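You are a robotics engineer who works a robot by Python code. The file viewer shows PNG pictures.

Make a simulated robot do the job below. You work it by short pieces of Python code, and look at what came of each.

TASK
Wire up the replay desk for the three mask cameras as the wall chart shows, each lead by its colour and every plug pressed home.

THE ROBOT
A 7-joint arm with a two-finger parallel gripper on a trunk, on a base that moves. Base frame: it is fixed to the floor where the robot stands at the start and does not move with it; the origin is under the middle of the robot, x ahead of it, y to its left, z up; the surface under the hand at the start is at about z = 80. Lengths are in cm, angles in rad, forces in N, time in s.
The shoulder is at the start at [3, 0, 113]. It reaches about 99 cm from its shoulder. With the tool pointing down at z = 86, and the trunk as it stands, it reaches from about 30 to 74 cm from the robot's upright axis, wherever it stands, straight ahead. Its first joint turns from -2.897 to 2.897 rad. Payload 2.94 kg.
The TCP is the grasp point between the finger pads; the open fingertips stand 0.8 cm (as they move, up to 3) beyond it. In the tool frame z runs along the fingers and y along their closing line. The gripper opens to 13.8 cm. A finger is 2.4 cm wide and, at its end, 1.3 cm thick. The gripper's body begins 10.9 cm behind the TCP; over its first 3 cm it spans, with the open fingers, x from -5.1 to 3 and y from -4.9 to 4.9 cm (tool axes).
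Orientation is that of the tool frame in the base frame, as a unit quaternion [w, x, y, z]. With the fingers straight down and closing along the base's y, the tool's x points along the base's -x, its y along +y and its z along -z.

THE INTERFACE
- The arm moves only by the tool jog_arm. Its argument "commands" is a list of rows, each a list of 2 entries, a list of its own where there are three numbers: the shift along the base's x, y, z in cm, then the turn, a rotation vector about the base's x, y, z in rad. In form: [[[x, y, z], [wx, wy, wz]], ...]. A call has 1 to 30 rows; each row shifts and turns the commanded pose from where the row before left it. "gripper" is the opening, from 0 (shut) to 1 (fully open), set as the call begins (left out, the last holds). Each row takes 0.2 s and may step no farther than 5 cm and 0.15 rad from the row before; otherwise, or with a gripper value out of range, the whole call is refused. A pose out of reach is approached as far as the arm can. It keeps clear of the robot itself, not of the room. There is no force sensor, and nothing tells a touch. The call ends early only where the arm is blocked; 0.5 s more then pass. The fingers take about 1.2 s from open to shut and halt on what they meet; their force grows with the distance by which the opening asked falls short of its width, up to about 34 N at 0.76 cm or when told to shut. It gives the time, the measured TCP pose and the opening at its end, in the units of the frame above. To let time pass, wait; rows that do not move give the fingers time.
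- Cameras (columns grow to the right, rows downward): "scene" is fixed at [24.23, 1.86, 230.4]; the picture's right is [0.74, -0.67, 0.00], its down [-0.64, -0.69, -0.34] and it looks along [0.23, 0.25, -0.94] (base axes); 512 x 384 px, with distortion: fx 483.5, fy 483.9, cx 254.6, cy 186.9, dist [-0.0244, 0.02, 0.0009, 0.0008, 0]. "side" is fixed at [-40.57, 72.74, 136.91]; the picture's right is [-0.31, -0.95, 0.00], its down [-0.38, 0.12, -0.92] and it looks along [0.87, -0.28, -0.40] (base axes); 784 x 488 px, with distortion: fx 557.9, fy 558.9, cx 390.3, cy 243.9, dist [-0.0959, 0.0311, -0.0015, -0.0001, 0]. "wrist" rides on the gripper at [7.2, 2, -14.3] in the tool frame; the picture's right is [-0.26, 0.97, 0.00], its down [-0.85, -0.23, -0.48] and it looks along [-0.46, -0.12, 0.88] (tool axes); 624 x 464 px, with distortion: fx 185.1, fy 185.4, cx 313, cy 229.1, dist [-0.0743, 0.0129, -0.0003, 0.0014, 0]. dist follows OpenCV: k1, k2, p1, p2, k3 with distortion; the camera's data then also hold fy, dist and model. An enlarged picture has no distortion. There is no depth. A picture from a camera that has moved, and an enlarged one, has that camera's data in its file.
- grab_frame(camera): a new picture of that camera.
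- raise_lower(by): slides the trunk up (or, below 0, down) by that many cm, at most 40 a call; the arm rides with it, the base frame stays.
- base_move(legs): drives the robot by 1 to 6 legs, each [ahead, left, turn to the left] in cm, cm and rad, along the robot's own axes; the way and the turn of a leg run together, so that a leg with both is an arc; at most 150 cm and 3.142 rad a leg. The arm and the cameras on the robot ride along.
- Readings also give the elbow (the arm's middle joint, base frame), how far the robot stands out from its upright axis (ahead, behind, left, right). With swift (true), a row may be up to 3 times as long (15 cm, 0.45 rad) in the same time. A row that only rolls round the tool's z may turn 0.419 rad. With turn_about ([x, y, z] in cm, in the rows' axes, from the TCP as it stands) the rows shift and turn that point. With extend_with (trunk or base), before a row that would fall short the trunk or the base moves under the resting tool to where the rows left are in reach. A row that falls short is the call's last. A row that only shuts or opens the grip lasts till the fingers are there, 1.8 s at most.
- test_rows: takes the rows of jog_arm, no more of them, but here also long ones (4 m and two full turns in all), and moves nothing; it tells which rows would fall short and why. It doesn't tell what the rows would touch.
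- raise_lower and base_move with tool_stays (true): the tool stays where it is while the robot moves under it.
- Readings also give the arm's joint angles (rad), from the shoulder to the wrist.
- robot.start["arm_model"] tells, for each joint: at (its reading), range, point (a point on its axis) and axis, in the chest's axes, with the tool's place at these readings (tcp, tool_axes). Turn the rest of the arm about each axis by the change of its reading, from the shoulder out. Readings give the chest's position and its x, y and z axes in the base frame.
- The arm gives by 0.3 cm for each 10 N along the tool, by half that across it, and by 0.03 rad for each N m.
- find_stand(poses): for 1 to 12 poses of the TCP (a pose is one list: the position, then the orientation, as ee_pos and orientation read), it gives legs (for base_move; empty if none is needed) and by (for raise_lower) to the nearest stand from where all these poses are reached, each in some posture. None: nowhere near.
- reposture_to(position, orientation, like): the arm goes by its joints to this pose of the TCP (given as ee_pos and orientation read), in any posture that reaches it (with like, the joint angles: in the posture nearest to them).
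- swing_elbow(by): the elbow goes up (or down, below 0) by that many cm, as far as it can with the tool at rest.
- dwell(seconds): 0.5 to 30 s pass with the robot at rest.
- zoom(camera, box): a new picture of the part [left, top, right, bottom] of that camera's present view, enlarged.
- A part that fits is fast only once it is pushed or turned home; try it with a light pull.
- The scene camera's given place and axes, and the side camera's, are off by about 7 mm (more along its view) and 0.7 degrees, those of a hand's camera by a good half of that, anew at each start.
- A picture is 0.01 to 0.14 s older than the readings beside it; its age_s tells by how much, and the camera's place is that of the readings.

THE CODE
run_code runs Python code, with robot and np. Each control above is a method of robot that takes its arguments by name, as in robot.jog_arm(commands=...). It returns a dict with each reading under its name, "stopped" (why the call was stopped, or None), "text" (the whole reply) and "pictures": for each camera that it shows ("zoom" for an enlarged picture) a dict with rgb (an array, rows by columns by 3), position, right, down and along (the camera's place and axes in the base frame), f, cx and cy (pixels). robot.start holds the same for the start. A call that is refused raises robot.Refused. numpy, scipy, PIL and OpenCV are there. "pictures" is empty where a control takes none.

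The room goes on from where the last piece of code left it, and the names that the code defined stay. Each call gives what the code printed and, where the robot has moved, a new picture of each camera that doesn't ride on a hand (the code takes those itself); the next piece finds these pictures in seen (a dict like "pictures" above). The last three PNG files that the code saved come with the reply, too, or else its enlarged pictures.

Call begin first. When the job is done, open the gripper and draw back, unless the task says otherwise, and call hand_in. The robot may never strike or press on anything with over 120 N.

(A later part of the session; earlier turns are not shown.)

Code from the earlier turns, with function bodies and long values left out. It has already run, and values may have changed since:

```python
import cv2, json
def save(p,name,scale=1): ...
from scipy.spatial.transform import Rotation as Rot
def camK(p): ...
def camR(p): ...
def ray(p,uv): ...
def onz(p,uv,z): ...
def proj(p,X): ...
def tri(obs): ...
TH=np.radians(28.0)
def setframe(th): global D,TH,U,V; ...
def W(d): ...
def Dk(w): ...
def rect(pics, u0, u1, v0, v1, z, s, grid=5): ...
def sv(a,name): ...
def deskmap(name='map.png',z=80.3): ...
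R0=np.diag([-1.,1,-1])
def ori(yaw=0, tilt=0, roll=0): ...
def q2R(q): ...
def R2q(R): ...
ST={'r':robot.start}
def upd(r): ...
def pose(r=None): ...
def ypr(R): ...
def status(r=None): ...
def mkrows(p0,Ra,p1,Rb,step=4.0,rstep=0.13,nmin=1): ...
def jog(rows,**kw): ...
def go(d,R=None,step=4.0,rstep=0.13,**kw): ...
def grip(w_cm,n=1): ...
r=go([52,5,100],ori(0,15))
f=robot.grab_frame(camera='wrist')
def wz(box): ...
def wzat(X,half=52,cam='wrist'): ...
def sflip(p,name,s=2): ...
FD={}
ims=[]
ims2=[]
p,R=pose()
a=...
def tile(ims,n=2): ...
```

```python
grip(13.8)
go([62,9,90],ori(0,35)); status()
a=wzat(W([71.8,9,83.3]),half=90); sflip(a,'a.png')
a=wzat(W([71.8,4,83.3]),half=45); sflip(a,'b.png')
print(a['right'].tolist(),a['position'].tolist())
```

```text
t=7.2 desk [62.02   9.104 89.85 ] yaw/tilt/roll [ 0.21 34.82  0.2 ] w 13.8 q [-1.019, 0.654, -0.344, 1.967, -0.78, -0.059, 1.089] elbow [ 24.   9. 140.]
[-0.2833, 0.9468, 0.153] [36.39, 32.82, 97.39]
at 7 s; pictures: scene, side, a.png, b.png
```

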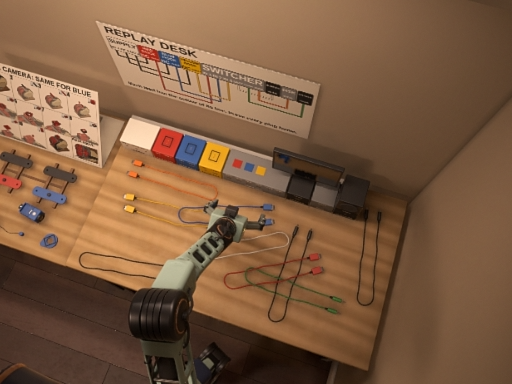

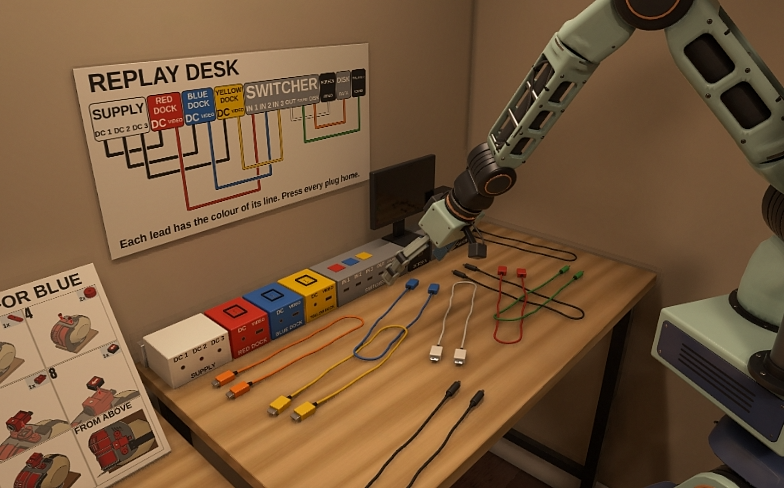

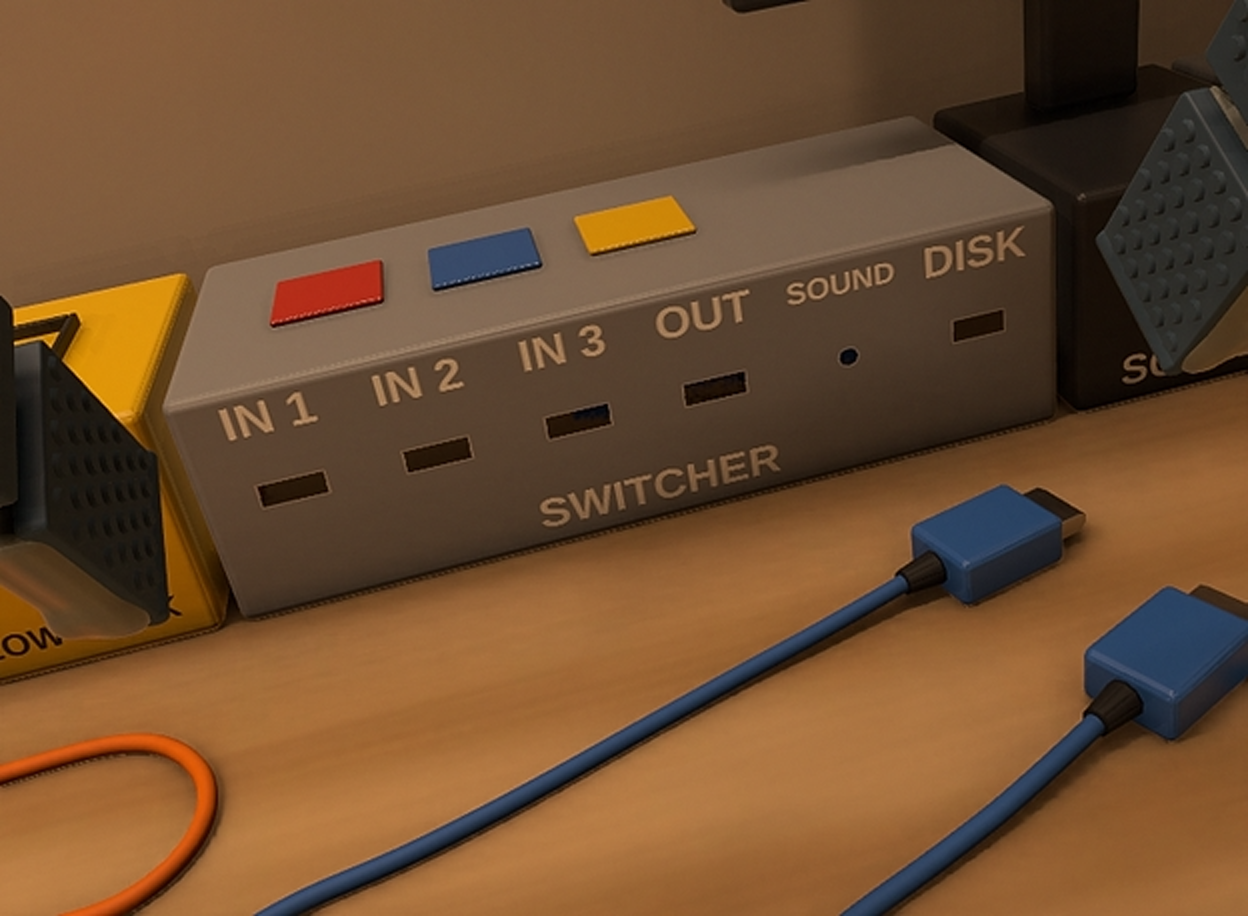

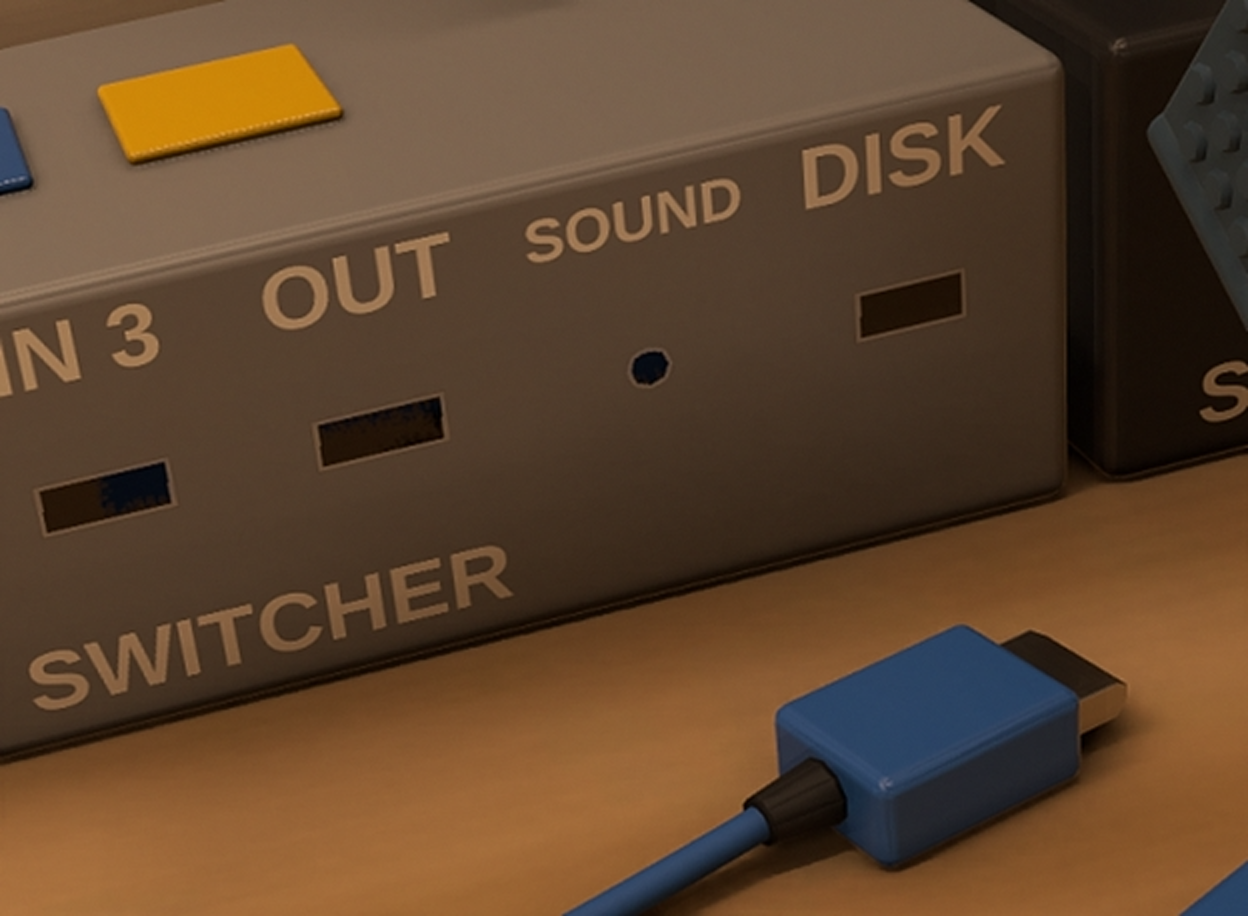

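```python
CAL=[]
def snap(pts,half=52):
    f=robot.grab_frame(camera='wrist'); p=f['pictures']['wrist']; out=[]
    h,w=p['rgb'].shape[:2]; hh=half*h/w
    for X in pts:
        cc=(W(X)-p['position'])@camR(p)
        c=proj(p,W(X))
        if cc[2]<0 or not(10<c[0]<w-10 and 10<c[1]<h-10): continue
        c=np.clip(c,[half,hh],[w-half,h-hh])
        out.append(wz([c[0]-half,c[1]-hh,c[0]+half,c[1]+hh]))
    return dict(r=ST['r'],full=p,z=out)
PTS=[[72.5,14,84.5],[72.5,4,84.5]]
CAL.append(snap(PTS))
for d,o in [([62,9,90],(0,15,0)),([66,9,91],(0,0,0)),([63,14,91],(-35,15,0)),([60,16,92],(-65,10,0)),([62,9,92],(0,10,0)),([63,3,91],(35,15,0)),([60,2,92],(65,10,0)),([50,9,100],(0,10,0))]:
    go(d,ori(*o)); status(); CAL.append(snap(PTS))
sv(tile([np.array(c['full']['rgb'])[::-1,::-1] for c in CAL],3),'a.png')
```

```text
t=8.3 desk [61.826  8.857 90.1  ] yaw/tilt/roll [-0.18 15.35 -0.27] w 13.8 q [-0.403, 0.74, 0.422, 1.649, -0.607, 0.611, 0.653] elbow [ 29.  -2. 137.]
t=9.4 desk [66.079  8.98  90.96 ] yaw/tilt/roll [-0.04 -0.64  0.28] w 13.8 q [-0.421, 1.021, 0.51, 1.061, -0.464, 1.173, 0.396] elbow [ 35.  -3. 129.]
t=10.9 desk [62.937 14.038 91.03 ] yaw/tilt/roll [-35.15  15.66  -0.08] w 13.8 q [-0.707, 0.803, 0.223, 1.438, -0.532, 0.824, 1.307] elbow [ 30.   5. 136.]
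t=12.4 desk [60.152 16.027 91.85 ] yaw/tilt/roll [-65.26  10.16  -0.05] w 13.8 q [-0.77, 0.82, 0.178, 1.339, -0.361, 1.014, 1.717] elbow [ 30.   7. 135.]
t=14.5 desk [62.104  8.988 92.25 ] yaw/tilt/roll [ 0.65  9.93 -0.14] w 13.8 q [-0.358, 0.771, 0.503, 1.525, -0.534, 0.805, 0.541] elbow [ 30.  -4. 137.]
t=16.0 desk [62.75   2.913 91.14 ] yaw/tilt/roll [34.82 14.47  0.2 ] w 13.8 q [-0.03, 0.845, 0.723, 1.583, -0.581, 0.717, -0.194] elbow [ 29. -13. 135.]
t=17.5 desk [60.196  1.997 91.91 ] yaw/tilt/roll [65.23  9.99  0.04] w 13.8 q [0.061, 0.906, 0.869, 1.534, -0.627, 0.929, -0.717] elbow [ 29. -16. 134.]
t=19.7 desk [49.94   8.928 99.89 ] yaw/tilt/roll [-0.2  10.24 -0.26] w 13.8 q [-0.201, 0.384, 0.656, 1.941, -0.421, 0.763, 0.586] elbow [ 18.  -4. 145.]
at 20 s; pictures: scene, side, a.png
```

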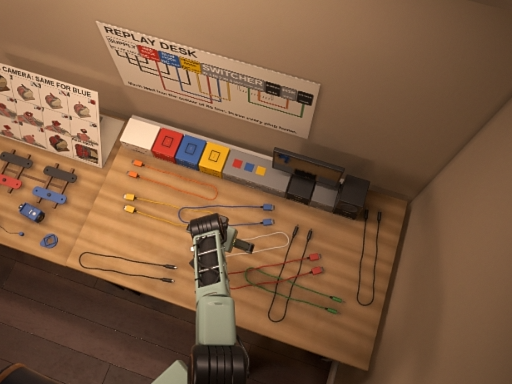

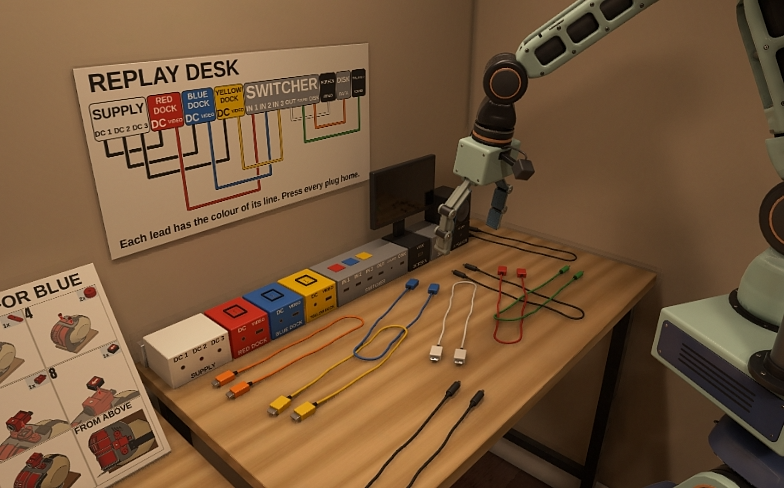

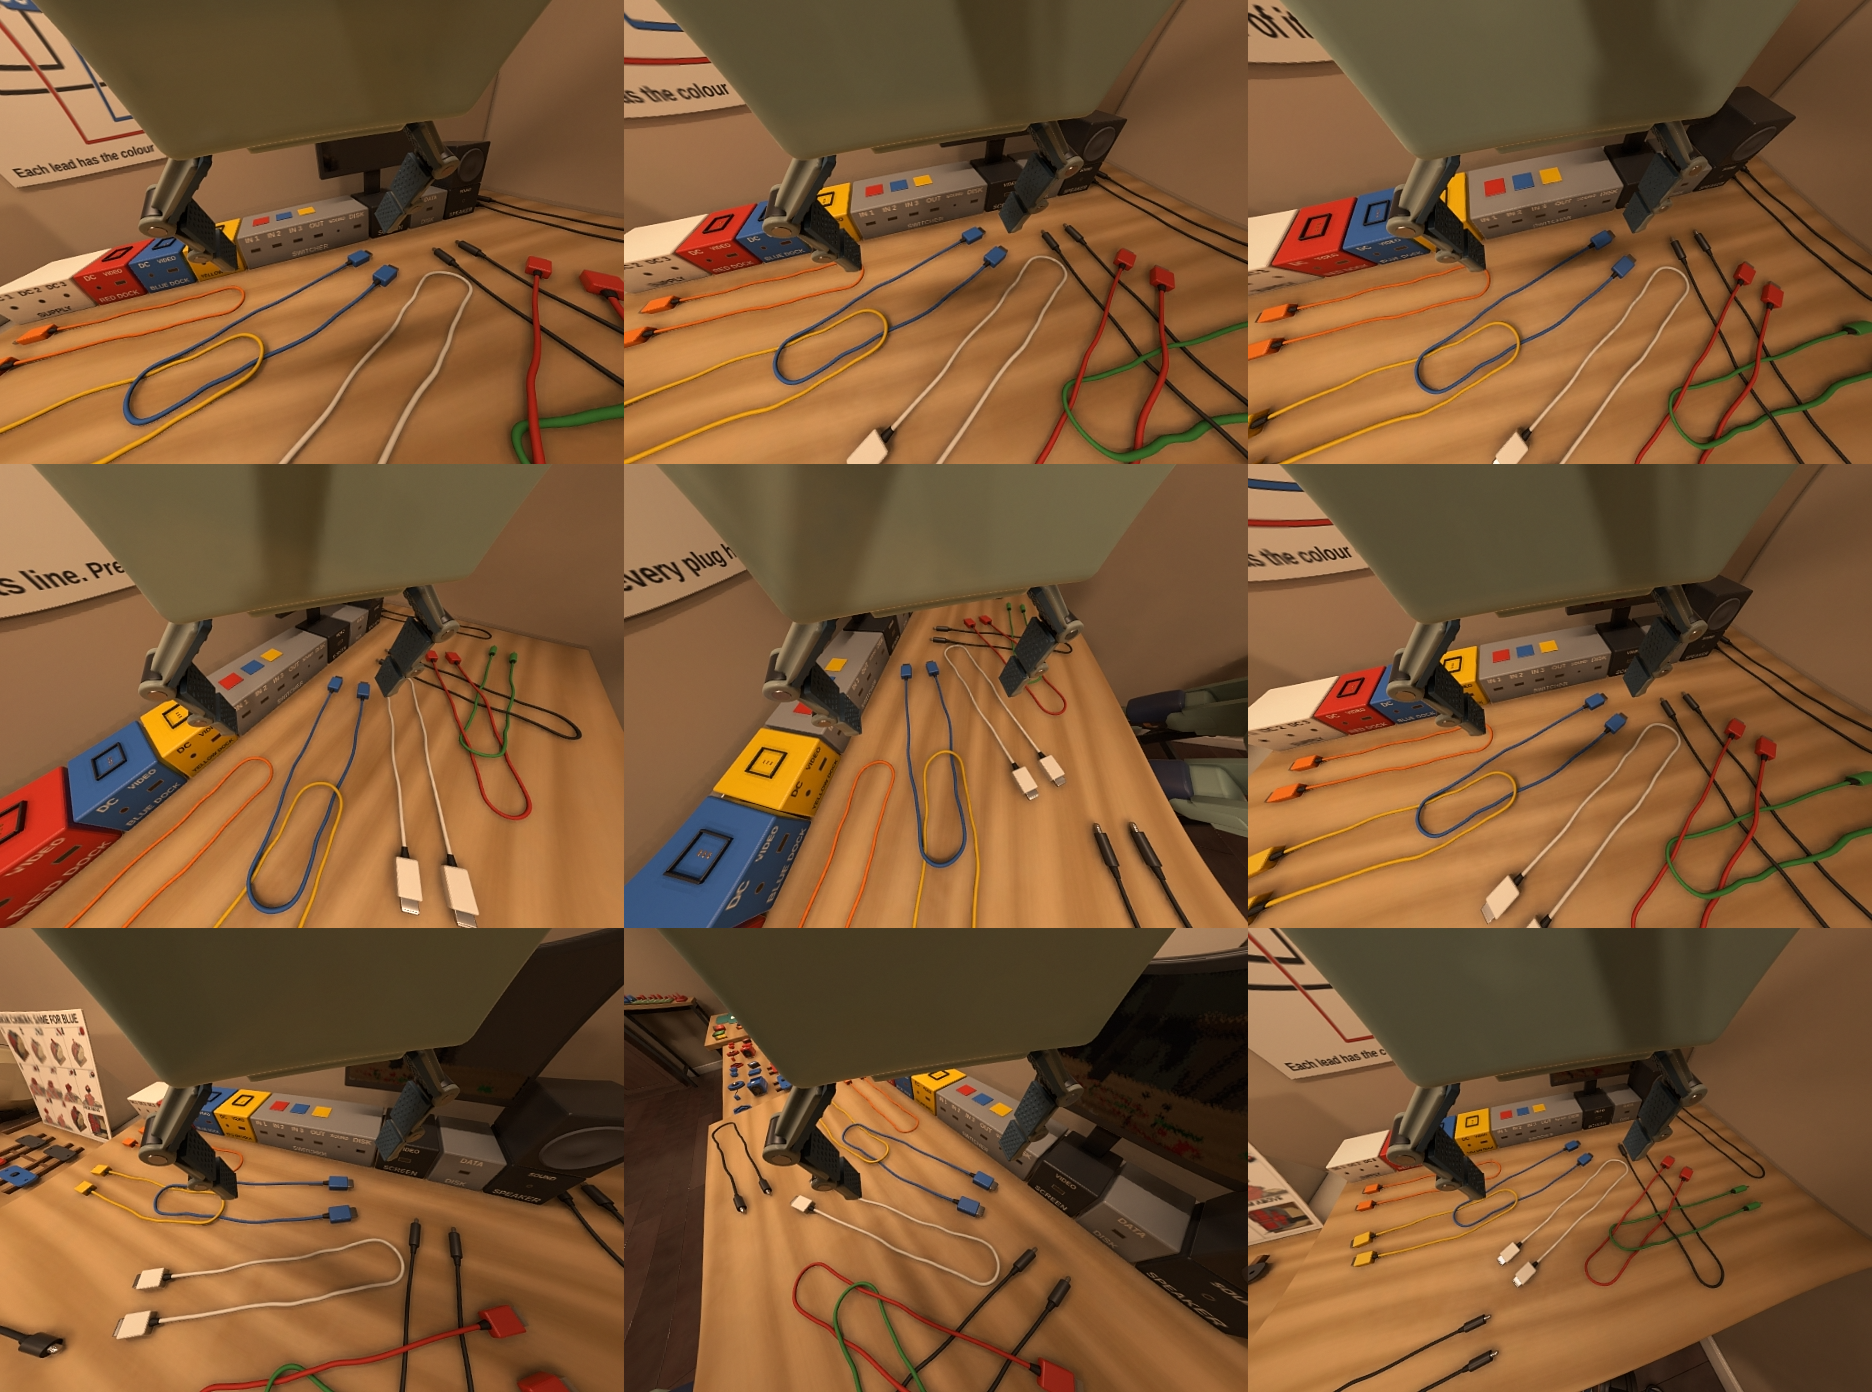

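```python
def pj(p,X):
    K,d=camK(p); c=(X-p['position'])@camR(p); x=c[...,0]/c[...,2];y=c[...,1]/c[...,2];r2=x*x+y*y
    f=1+d[0]*r2+d[1]*r2*r2
    xd=x*f+2*d[2]*x*y+d[3]*(r2+2*x*x);yd=y*f+d[2]*(r2+2*y*y)+2*d[3]*x*y
    return K[0,0]*xd+K[0,2],K[1,1]*yd+K[1,2],c[...,2]
def plane(pics,o,ex,ey,hx,hy,s):
    # picture of the plane through o (world); columns along ex, rows along ey; centre pixel = o
    if isinstance(pics,dict): pics=[pics]
    nx=int(round(hx*s));ny=int(round(hy*s))
    a,b=np.meshgrid(np.arange(-nx,nx+1)/s,np.arange(-ny,ny+1)/s)
    X=o+a[...,None]*ex+b[...,None]*ey
    out=np.zeros(a.shape+(3,),np.uint8)
    for p in pics:
        mx,my,zz=pj(p,X);h,w=p['rgb'].shape[:2]
        im=cv2.remap(np.ascontiguousarray(p['rgb']),mx.astype(np.float32),my.astype(np.float32),cv2.INTER_CUBIC)
        m=(mx>=1)&(my>=1)&(mx<w-2)&(my<h-2)&(zz>0); out[m]=im[m]
    return out
Z=np.array([0,0,1.])
def face(pics,u,v,z,hx,hy,s): return plane(pics,W([u,v,z]),-V,-Z,hx,hy,s)
ims=[face(c['z'],72,9,83.3,12,3.5,30) for c in CAL]
for i in ims:
    cv2.line(i,(0,i.shape[0]//2),(i.shape[1],i.shape[0]//2),(0,255,0),1);cv2.line(i,(i.shape[1]//2,0),(i.shape[1]//2,i.shape[0]),(0,255,0),1)
sv(tile(ims,2),'a.png')
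```

```text
at 20 s; pictures: a.png
```

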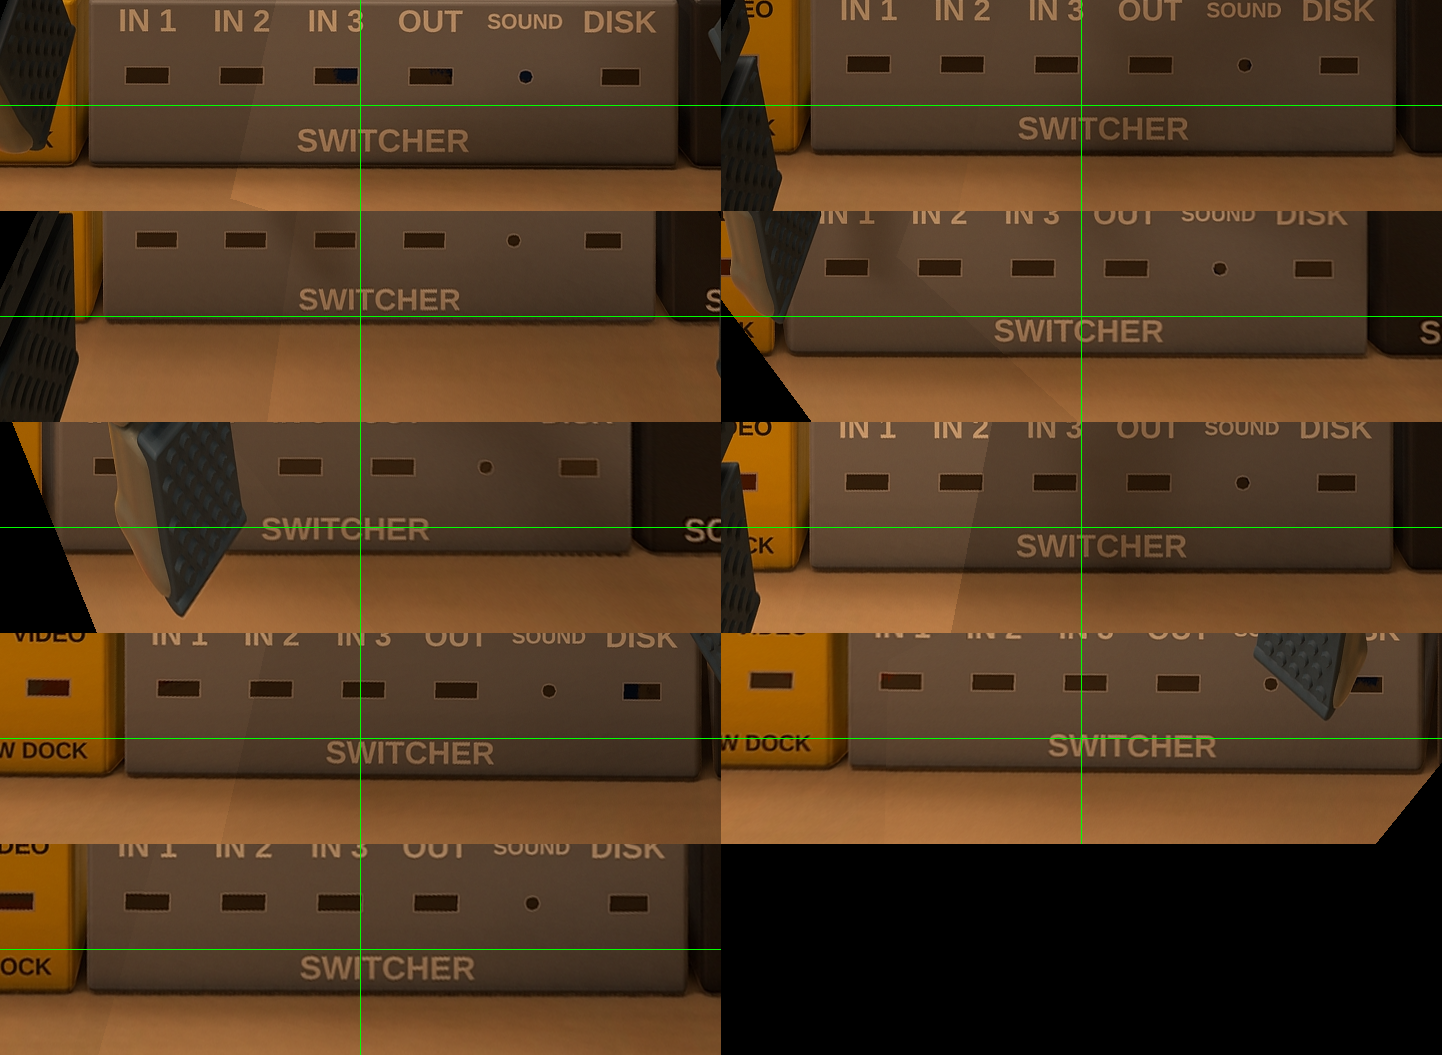

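```python
from scipy import ndimage as ndi
from scipy.optimize import least_squares
def fitbox(g,c0,hw,hh,circle=False,sign=1):
    # sub-pixel centre of a dark box/circle with a light rim: maximise the outward gradient on its edge
    gs=ndi.gaussian_filter(g.astype(float),1.0)
    def score(x):
        cx,cy,a,b=x
        if circle:
            t=np.linspace(0,2*np.pi,48,endpoint=False);px=np.cos(t)*a;py=np.sin(t)*b;nx=np.cos(t);ny=np.sin(t)
        else:
            t=np.linspace(-.8,.8,16);o=np.ones(16)
            px=np.r_[t*a,t*a,o*a,-o*a];py=np.r_[o*b,-o*b,t*b,t*b];nx=np.r_[0*o,0*o,o,-o];ny=np.r_[o,-o,0*o,0*o]
        f=lambda k: ndi.map_coordinates(gs,[cy+py+k*ny,cx+px+k*nx],order=1,mode='nearest')
        return -sign*np.mean(f(1.2)-f(-1.2))
    from scipy.optimize import minimize
    x0=np.array([c0[0],c0[1],hw,hh],float)
    r=minimize(score,x0,method='Nelder-Mead',options=dict(initial_simplex=np.vstack([x0,x0+np.eye(4)*1.5]),xatol=0.02,fatol=1e-3))
    return r.x,-r.fun
NAMES=['IN1','IN2','IN3','OUT','SND','DSK']
seed={0:(147,76,620),1:(868-721,65,1339-721),2:(157,240-211,603),3:(847-721,268-211,1313-721),4:(115,467-422,579),5:(867-721,482-422,1336-721),6:(179,689-633,642),7:(900-721,682-633,1364-721),8:(147,903-844,628)}
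skip={(4,0),(4,1),(7,5)}
OBS=[];vis=[]
s=60
for i,c in enumerate(CAL):
    for j,n in enumerate(NAMES):
        if (i,j) in skip: continue
        x=seed[i][0]+(seed[i][2]-seed[i][0])*j/5;y=seed[i][1]
        v=9-(x-360)/30;z=83.3-(y-105)/30
        # best zoom
        best=None
        for p in c['z']:
            q=proj(p,W([72,v,z]));h,w=p['rgb'].shape[:2];m=min(q[0],w-q[0],q[1],h-q[1])
            if best is None or m>best[0]: best=(m,p)
        p=best[1];im=face(p,72,v,z,1.2,0.8,s);g=im[...,0]
        cy,cx=np.array(g.shape)//2
        xx,sc_=fitbox(g,(cx,cy),*( (13,13) if j==4 else (38 if j==5 else 42,16)),circle=(j==4))
        X=W([72,v-(xx[0]-cx)/s,z-(xx[1]-cy)/s])
        OBS.append((i,n,p,proj(p,X)))
        im=im.copy();cv2.rectangle(im,(int(xx[0]-xx[2]),int(xx[1]-xx[3])),(int(xx[0]+xx[2]),int(xx[1]+xx[3])),(0,255,0),1);vis.append(im)
sv(tile(vis,9),'a.png')
def cor(p,x=None):
    x=HE if x is None else x
    R=camR(p);q=dict(p);q['position']=np.array(p['position'])+R@x[:3];R2=R@Rot.from_rotvec(x[3:6]).as_matrix()
    q['right'],q['down'],q['along']=R2.T;return q
def ba(OBS,x0=None,verbose=True):
    names=sorted({o[1] for o in OBS})
    P0=np.array([tri([(o[2],o[3]) for o in OBS if o[1]==n])[0] for n in names])
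    def res(x):
        P=x[6:].reshape(-1,3)
        r=[(proj(cor(o[2],x[:6]),P[names.index(o[1])])-o[3])*1000/o[2]['f'] for o in OBS]
        return np.r_[np.ravel(r),x[:3]/0.4*1.0,x[3:6]/0.007*1.0]
    r=least_squares(res,np.r_[np.zeros(6),P0.ravel()],loss='soft_l1',f_scale=2,x_scale='jac')
    cov=np.linalg.inv(r.jac.T@r.jac)
    e=r.fun[:-6].reshape(-1,2)
    print('HE',r.x[:3],np.degrees(r.x[3:6]),'sd',np.sqrt(np.diag(cov))[:3],np.degrees(np.sqrt(np.diag(cov))[3:6]),'rms mrad',e.std())
    if verbose:
        for i in sorted({o[0] for o in OBS}):
            ee=e[[o[0]==i for o in OBS]];print(i,ee.mean(0),ee.std(0))
    return r.x[:6],{n:r.x[6+3*k:9+3*k] for k,n in enumerate(names)}
HE,PP=ba(OBS)
for n in NAMES: print(n,Dk(PP[n]))
```

```text
HE [ 0.056 -0.273 -0.205] [ 0.344 -0.024 -0.049] sd [0.06  0.05  0.084] [0.072 0.097 0.105] rms mrad 2.109029806423808
0 [-0.777 -0.73 ] [0.788 0.543]
1 [-0.443  0.888] [0.498 0.256]
2 [ 2.801 -1.362] [0.749 0.254]
3 [0.326 1.088] [0.45  0.344]
4 [-2.692 -1.566] [0.75 0.12]
5 [-1.393  5.971] [0.261 0.212]
6 [1.778 0.534] [0.676 0.58 ]
7 [-1.578 -2.988] [0.327 0.313]
8 [ 1.527 -0.178] [0.254 0.311]
IN1 [73.445 16.677 82.973]
IN2 [73.432 13.274 82.987]
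IN3 [73.441  9.871 82.984]
OUT [73.421  6.47  82.991]
SND [73.405  3.079 82.99 ]
DSK [73.465 -0.38  82.929]
at 20 s; pictures: a.png
```

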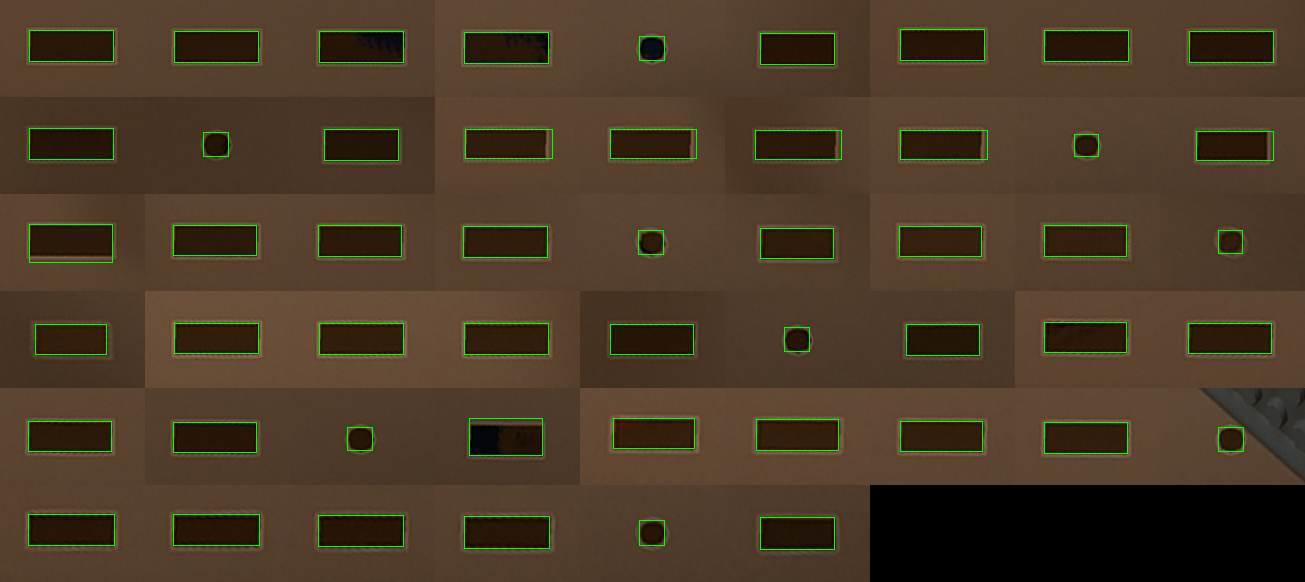

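```python
CMD={'p':None,'R':None}
def resync():
    CMD['p'],CMD['R']=pose()
def go(d,R=None,step=4.0,rstep=0.13,nmin=1,**kw):
    if R is None: R=CMD['R']
    rows=mkrows(CMD['p'],CMD['R'],W(d),R,step,rstep,nmin)
    r=jog(rows,**kw); CMD['p']=W(d);CMD['R']=R
    p,Rm=pose(); e=Dk(p-CMD['p']); er=np.degrees(Dk(Rot.from_matrix(Rm@R.T).as_rotvec()))
    ST['e']=e;ST['er']=er
    if r.get('stopped') or np.linalg.norm(e)>0.6: print('!! off',e,er,r['text'][:600])
    return r
resync()
PTS=[[73.4,-5.5,83],[73.4,-13.5,83],[73.4,-21.5,83],[73.4,1.5,83]]
CR=[]
for d,o in [([60,-8,92],(0,20,0)),([62,-18,91],(0,20,0)),([60,-4,92],(-40,20,0)),([60,-22,92],(25,15,0)),([64,-12,91],(0,5,0)),([61,-12,89],(0,25,0))]:
    go(d,ori(*o)); print(ST['e'],ST['er'],ST['r']['joint angles']); CR.append(snap(PTS))
ims=[face(c['z'],73.43,-10,83,16,3.5,25) for c in CR]
for i in ims:
    cv2.line(i,(0,i.shape[0]//2),(i.shape[1],i.shape[0]//2),(0,255,0),1);cv2.line(i,(i.shape[1]//2,0),(i.shape[1]//2,i.shape[0]),(0,255,0),1)
sv(tile(ims,2),'a.png')
sv(tile([np.array(c['full']['rgb'])[::-1,::-1] for c in CR],3),'b.png')
```

```text
[-0.058  0.133 -0.14 ] [0.278 0.049 0.222] [0.038, 0.649, 0.531, 1.827, -0.602, 0.452, 0.344]
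[ 0.06   0.052 -0.27 ] [0.278 0.049 0.222] [0.23, 0.778, 0.588, 1.66, -0.571, 0.524, 0.096]
[ 0.008  0.11  -0.11 ] [ 0.179 -0.287 -0.017] [-0.483, 0.618, 0.119, 1.766, -0.585, 0.574, 1.23]
[ 0.206 -0.076  0.12 ] [0.549 0.237 0.088] [0.415, 0.888, 0.766, 1.492, -0.511, 0.812, -0.525]
[-0.25  0.01 -0.02] [ 0.19   0.218 -0.141] [-0.005, 0.899, 0.546, 1.332, -0.499, 0.963, 0.131]
[-0.069  0.04   0.06 ] [ 0.497 -0.071  0.293] [0.075, 0.696, 0.457, 1.859, -0.663, 0.262, 0.325]
at 28 s; pictures: scene, side, a.png, b.png
```

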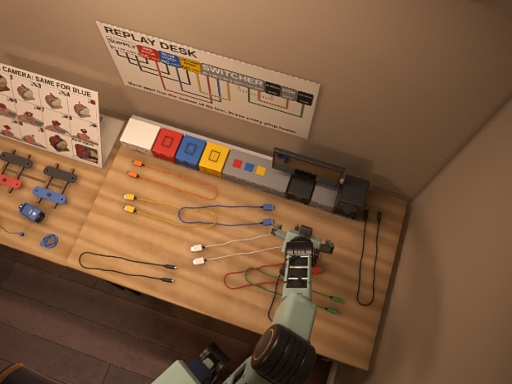

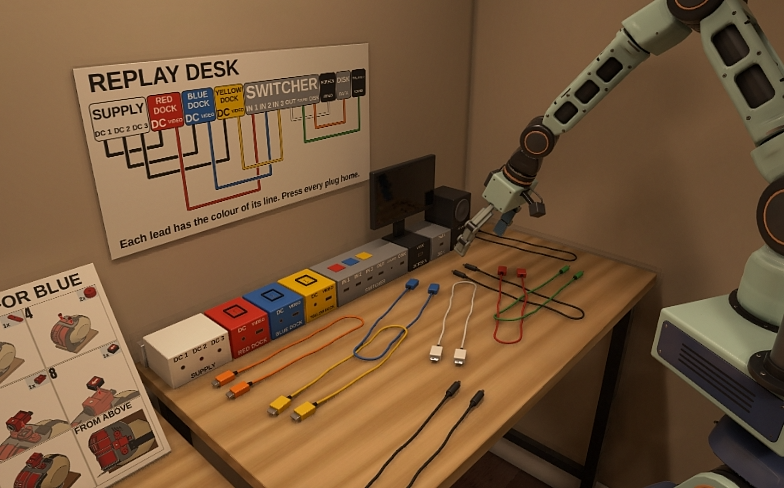

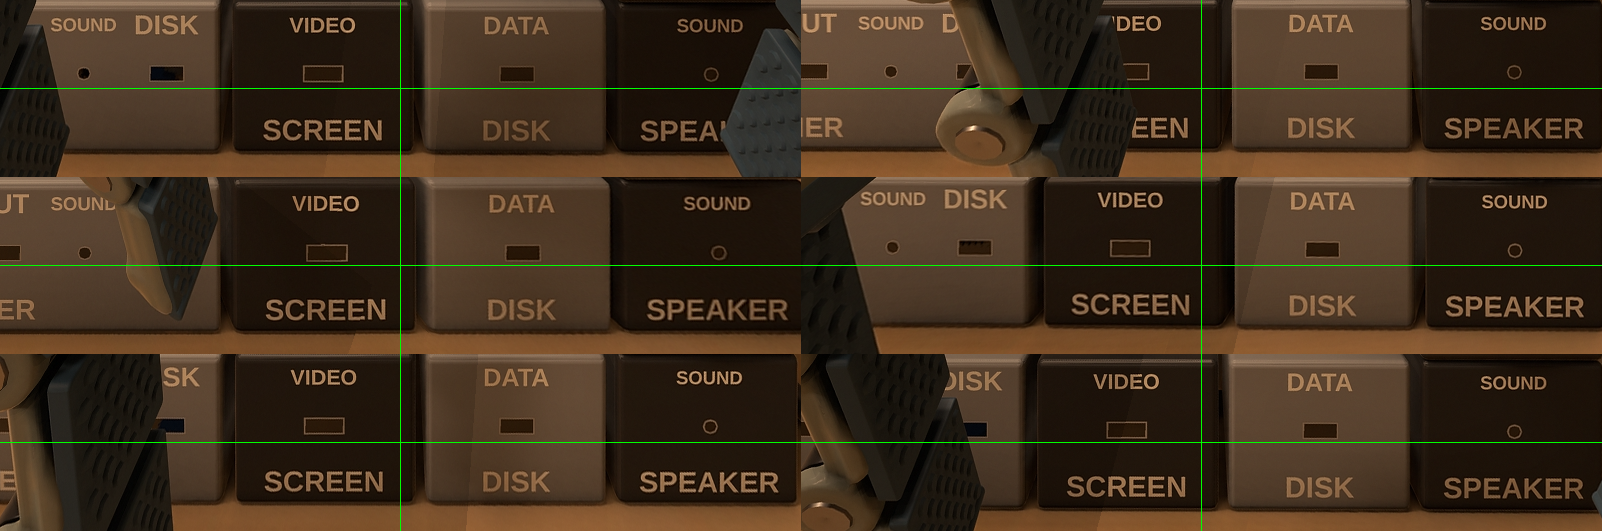

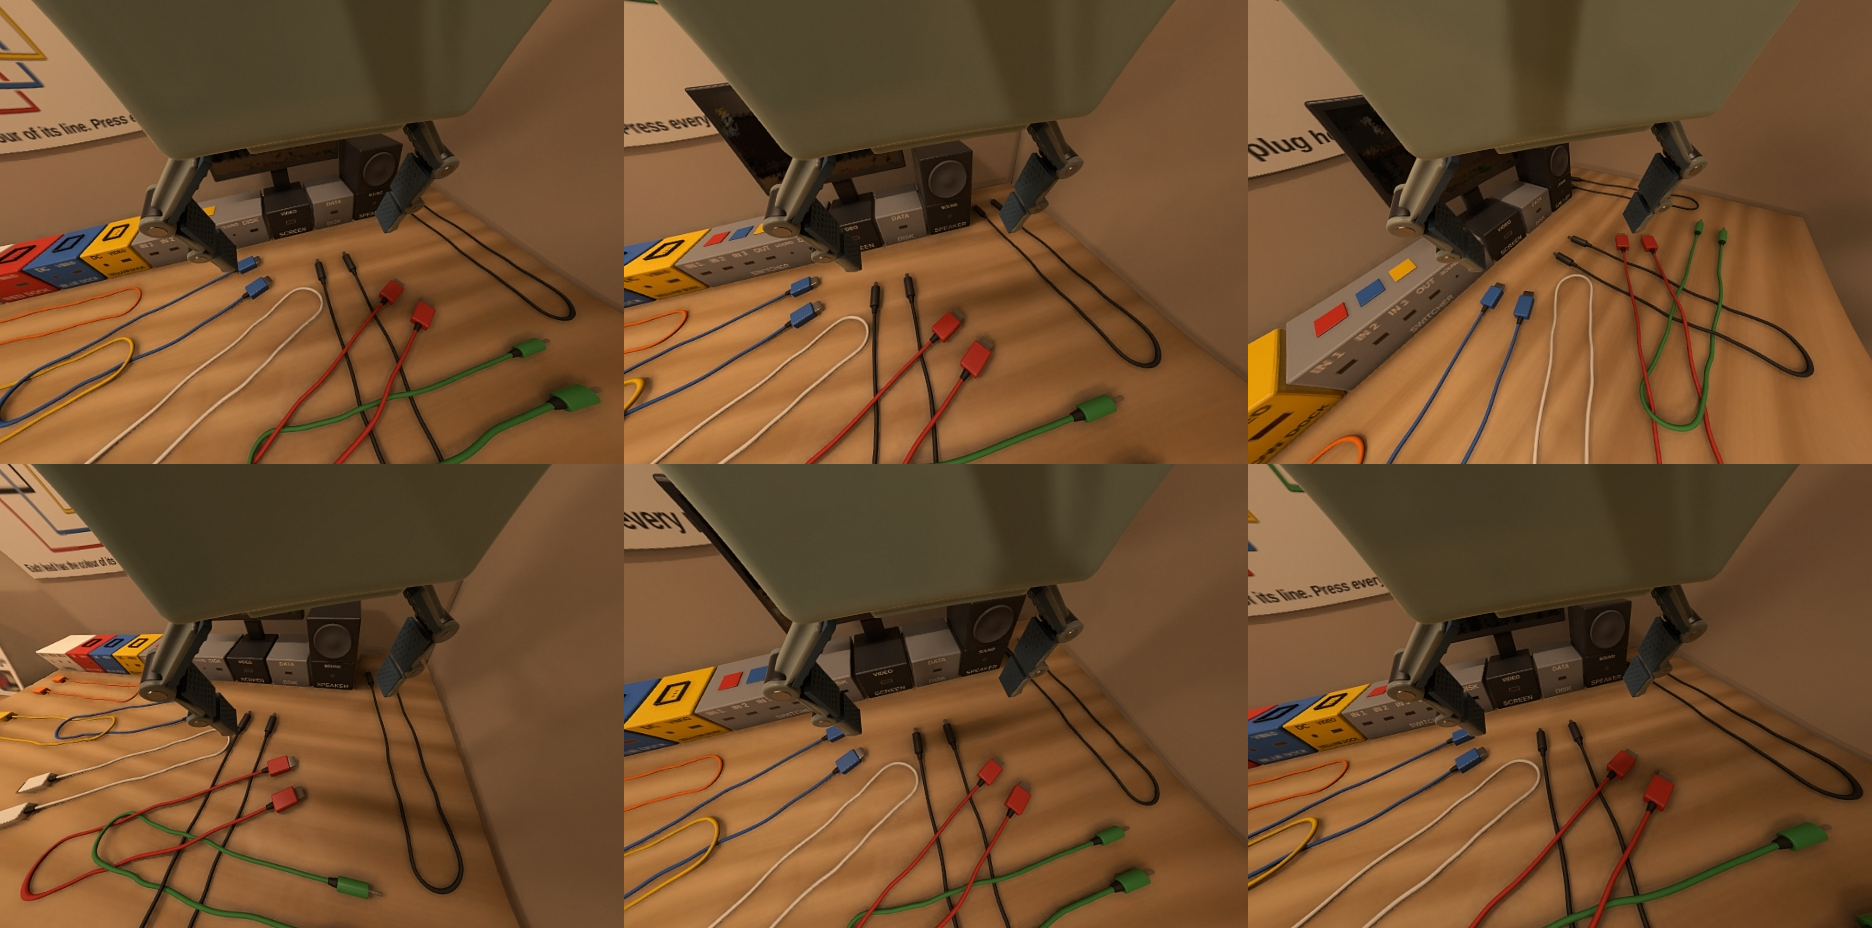

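```python
KIND={'IN1':'v','IN2':'v','IN3':'v','OUT':'v','SND':'s','DSK':'d','SCR':'v','DAT':'d','SPK':'s','DC1':'c','DC2':'c','DC3':'c','RDC':'c','BDC':'c','YDC':'c','RV':'v','BV':'v','YV':'v'}
RIM={'v':(0.775,0.30),'d':(0.68,0.30),'s':(0.25,0.25),'c':(0.35,0.35)}
def templ(kind,s):
    a,b=RIM[kind];nx=int((a+0.2)*s);ny=int((b+0.2)*s)
    x,y=np.meshgrid(np.arange(-nx,nx+1)/s,np.arange(-ny,ny+1)/s)
    d=np.hypot(x,y)-a if kind in 'sc' else np.maximum(abs(x)-a,abs(y)-b)
    return d
def findsock(p,name,guess,s=60,search=0.8,show=None):
    kind=KIND[name];a,b=RIM[kind]
    im=plane(p,W(guess),-V,-Z,a+0.2+search,b+0.2+search,s);g=im.astype(np.float32).mean(2)
    d=templ(kind,s);best=None
    for out_ in (0.0,0.5,1.0):
        T=np.where(d<-0.03,0,np.where(d<0.03,1,out_)).astype(np.float32);T=cv2.GaussianBlur(T,(0,0),1.0)
        m=cv2.matchTemplate(g,T,cv2.TM_CCOEFF_NORMED);m=np.nan_to_num(m)
        iy,ix=np.unravel_index(np.argmax(m),m.shape)
        if best is None or m[iy,ix]>best[0]: best=(m[iy,ix],m,iy,ix,T)
    sc_,m,iy,ix,T=best;dx=dy=0
    if 0<ix<m.shape[1]-1 and 0<iy<m.shape[0]-1:
        dx=0.5*(m[iy,ix-1]-m[iy,ix+1])/(m[iy,ix-1]-2*m[iy,ix]+m[iy,ix+1]);dy=0.5*(m[iy-1,ix]-m[iy+1,ix])/(m[iy-1,ix]-2*m[iy,ix]+m[iy+1,ix])
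    px=ix+dx+T.shape[1]//2;py=iy+dy+T.shape[0]//2
    X=np.array(guess,float)+[0,-(px-g.shape[1]//2)/s,-(py-g.shape[0]//2)/s]
    if show is not None:
        im=im.copy();cv2.drawMarker(im,(int(round(px)),int(round(py))),(0,255,0),cv2.MARKER_CROSS,14,1);cv2.putText(im,'%s %.2f'%(name,sc_),(2,12),0,0.4,(0,255,255),1);show.append(im)
    return X,sc_
SOCK={n:Dk(PP[n]) for n in NAMES}
SOCK.update(SCR=np.array([73.43,-6.95,83]),DAT=np.array([73.43,-14.75,83]),SPK=np.array([73.43,-22.5,83]))
def collect(sets,names,thr=0.8,show=None):
    O=[]
    for key,c in sets:
        for n in names:
            best=None
            for p in c['z']:
                q=proj(cor(p),W(SOCK[n]));h,w=p['rgb'].shape[:2];m=min(q[0],w-q[0],q[1],h-q[1])
                if (W(SOCK[n])-p['position'])@p['along']>0 and (best is None or m>best[0]): best=(m,p)
            if best is None or best[0]<25: continue
            p=best[1];X,s_=findsock(cor(p),n,SOCK[n],search=0.5,show=show)
            if s_>thr: O.append((key,n,p,proj(cor(p),W(X))))
    return O
vis=[]
SETS=[(i,c) for i,c in enumerate(CAL+CR)]
OBS=collect(SETS,list(SOCK),show=vis)
sv(tile(vis,11),'a.png')
HE,PP=ba(OBS)
for n in SOCK: SOCK[n]=Dk(PP[n]);print(n,SOCK[n])
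```

```text
HE [-0.001 -0.305 -0.266] [ 0.297  0.059 -0.303] sd [0.036 0.04  0.032] [0.052 0.058 0.032] rms mrad 1.7893950665175176
0 [ 0.253 -0.713] [0.681 0.401]
1 [-0.179  0.851] [0.537 0.168]
2 [ 1.352 -0.804] [0.154 0.263]
3 [0.388 0.946] [0.443 0.33 ]
4 [-3.325 -0.442] [0.432 0.08 ]
5 [-1.19   5.932] [0.262 0.28 ]
6 [1.977 0.771] [0.184 0.223]
7 [-1.551 -4.324] [0.437 0.434]
8 [ 0.706 -0.249] [0.135 0.3  ]
9 [ 0.221 -0.267] [0.374 0.137]
10 [-0.913 -0.713] [0.554 0.34 ]
11 [-0.192 -1.034] [0.195 0.196]
12 [0.265 0.361] [0.194 0.25 ]
13 [-1.105  0.175] [1.087 0.389]
14 [1.031 1.573] [0.263 0.498]
IN1 [73.422 16.709 82.949]
IN2 [73.417 13.298 82.961]
IN3 [73.448  9.889 82.955]
OUT [73.451  6.474 82.975]
SND [73.448  3.064 82.98 ]
DSK [73.448 -0.344 82.982]
SCR [73.426 -6.747 83.019]
DAT [ 73.433 -14.634  83.048]
SPK [ 73.429 -22.515  83.076]
at 28 s; pictures: a.png
```

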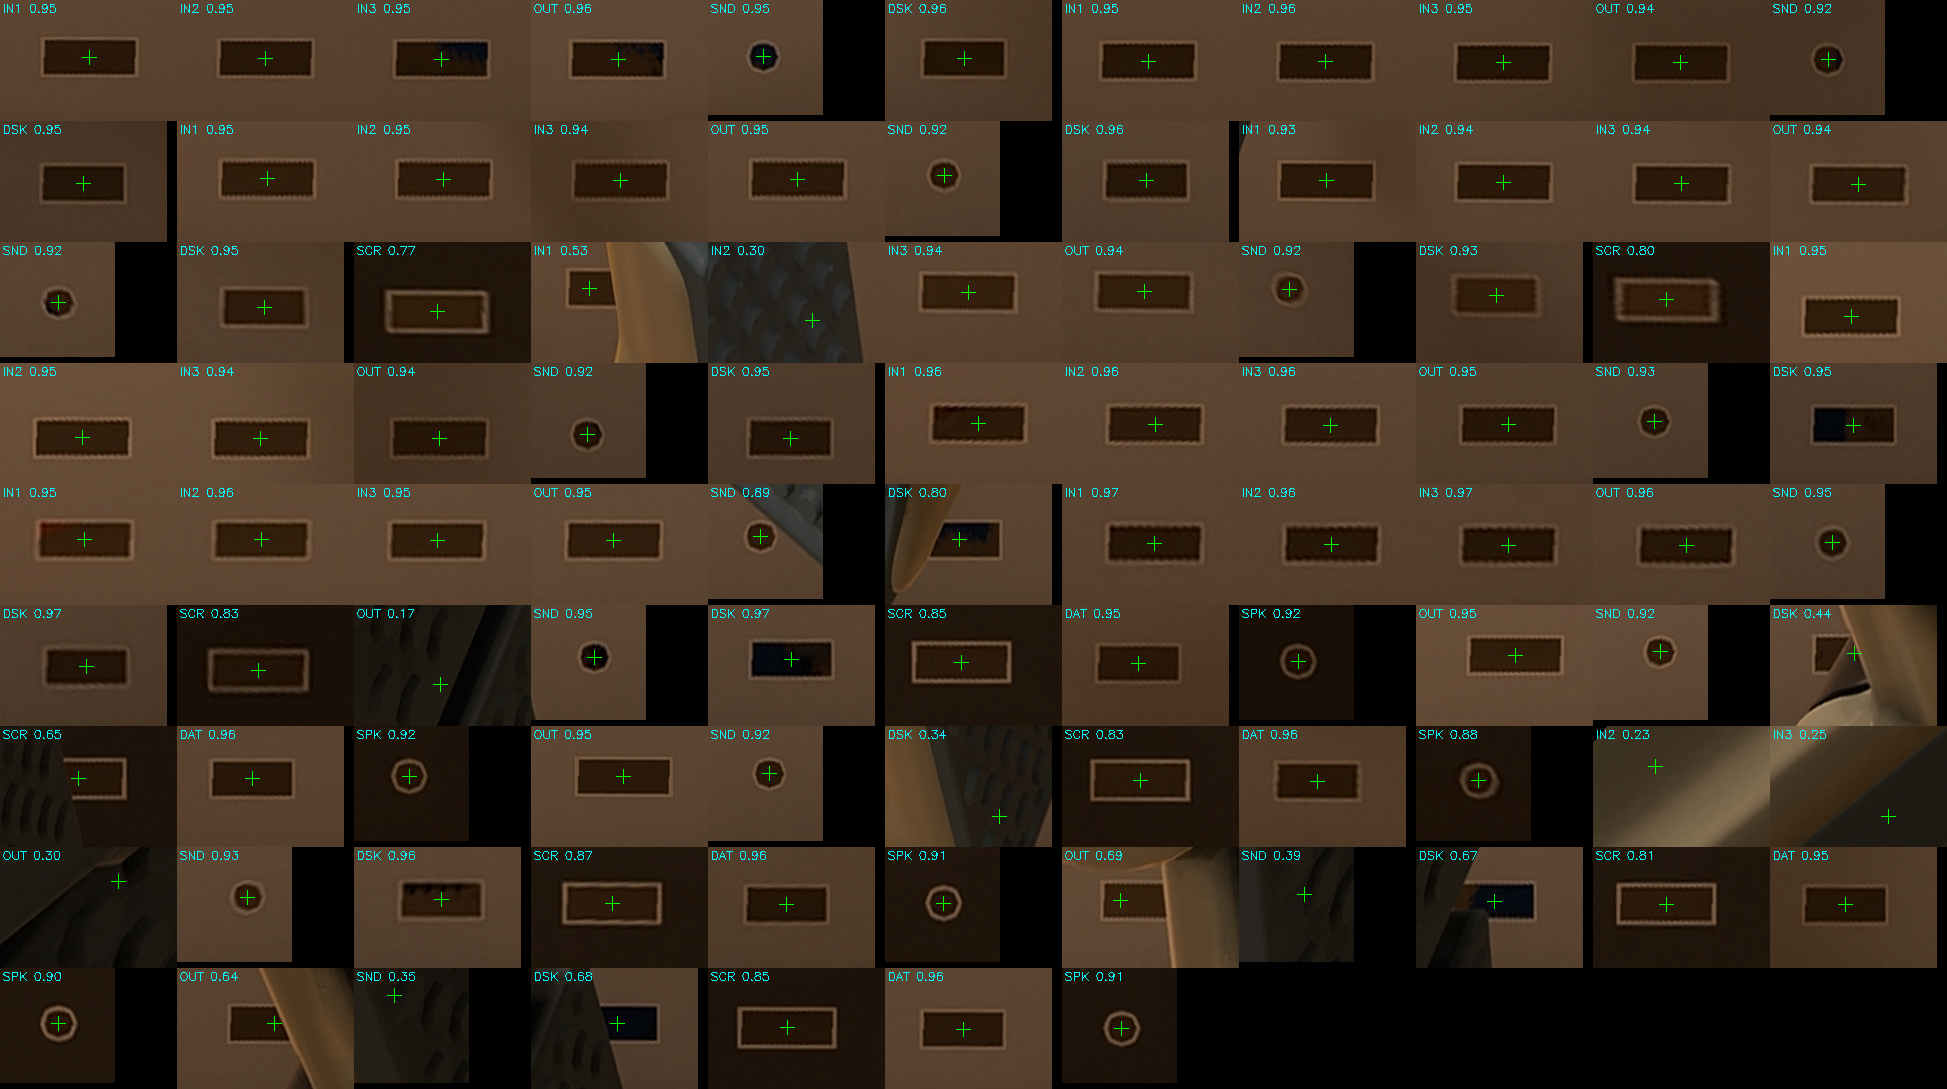

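```python
go([45,0,104],ori(0,0))
go([38,8,104],ori(0,-25)); status()
f=robot.grab_frame(camera='wrist')['pictures']['wrist']; sflip(f,'a.png')
def P7(d,R): return W(d).tolist()+R2q(R)
for v in (53.5,41,30,17,-22.5):
    print(v,robot.find_stand(poses=[P7([70,v,85.5],ori(0,20))])['text'][:300])
```

```text
t=31.4 desk [ 38.053   8.028 103.84 ] yaw/tilt/roll [ -0.28 -25.28   0.03] w 13.8 q [-0.094, 0.508, 0.798, 1.766, -0.19, 1.431, 0.466] elbow [ 22.  -7. 143.]
53.5 legs: [[-7.5, 30.0, 0.0]]
by: 0.0
41 legs: [[0.0, 22.5, 0.0]]
by: 0.0
30 legs: [[7.5, 7.5, 0.0]]
by: 0.0
17 legs: [[7.5, 0.0, 0.0]]
by: 0.0
-22.5 legs: [[7.5, 0.0, 0.0]]
by: 0.0
at 31 s; pictures: scene, side, a.png
```

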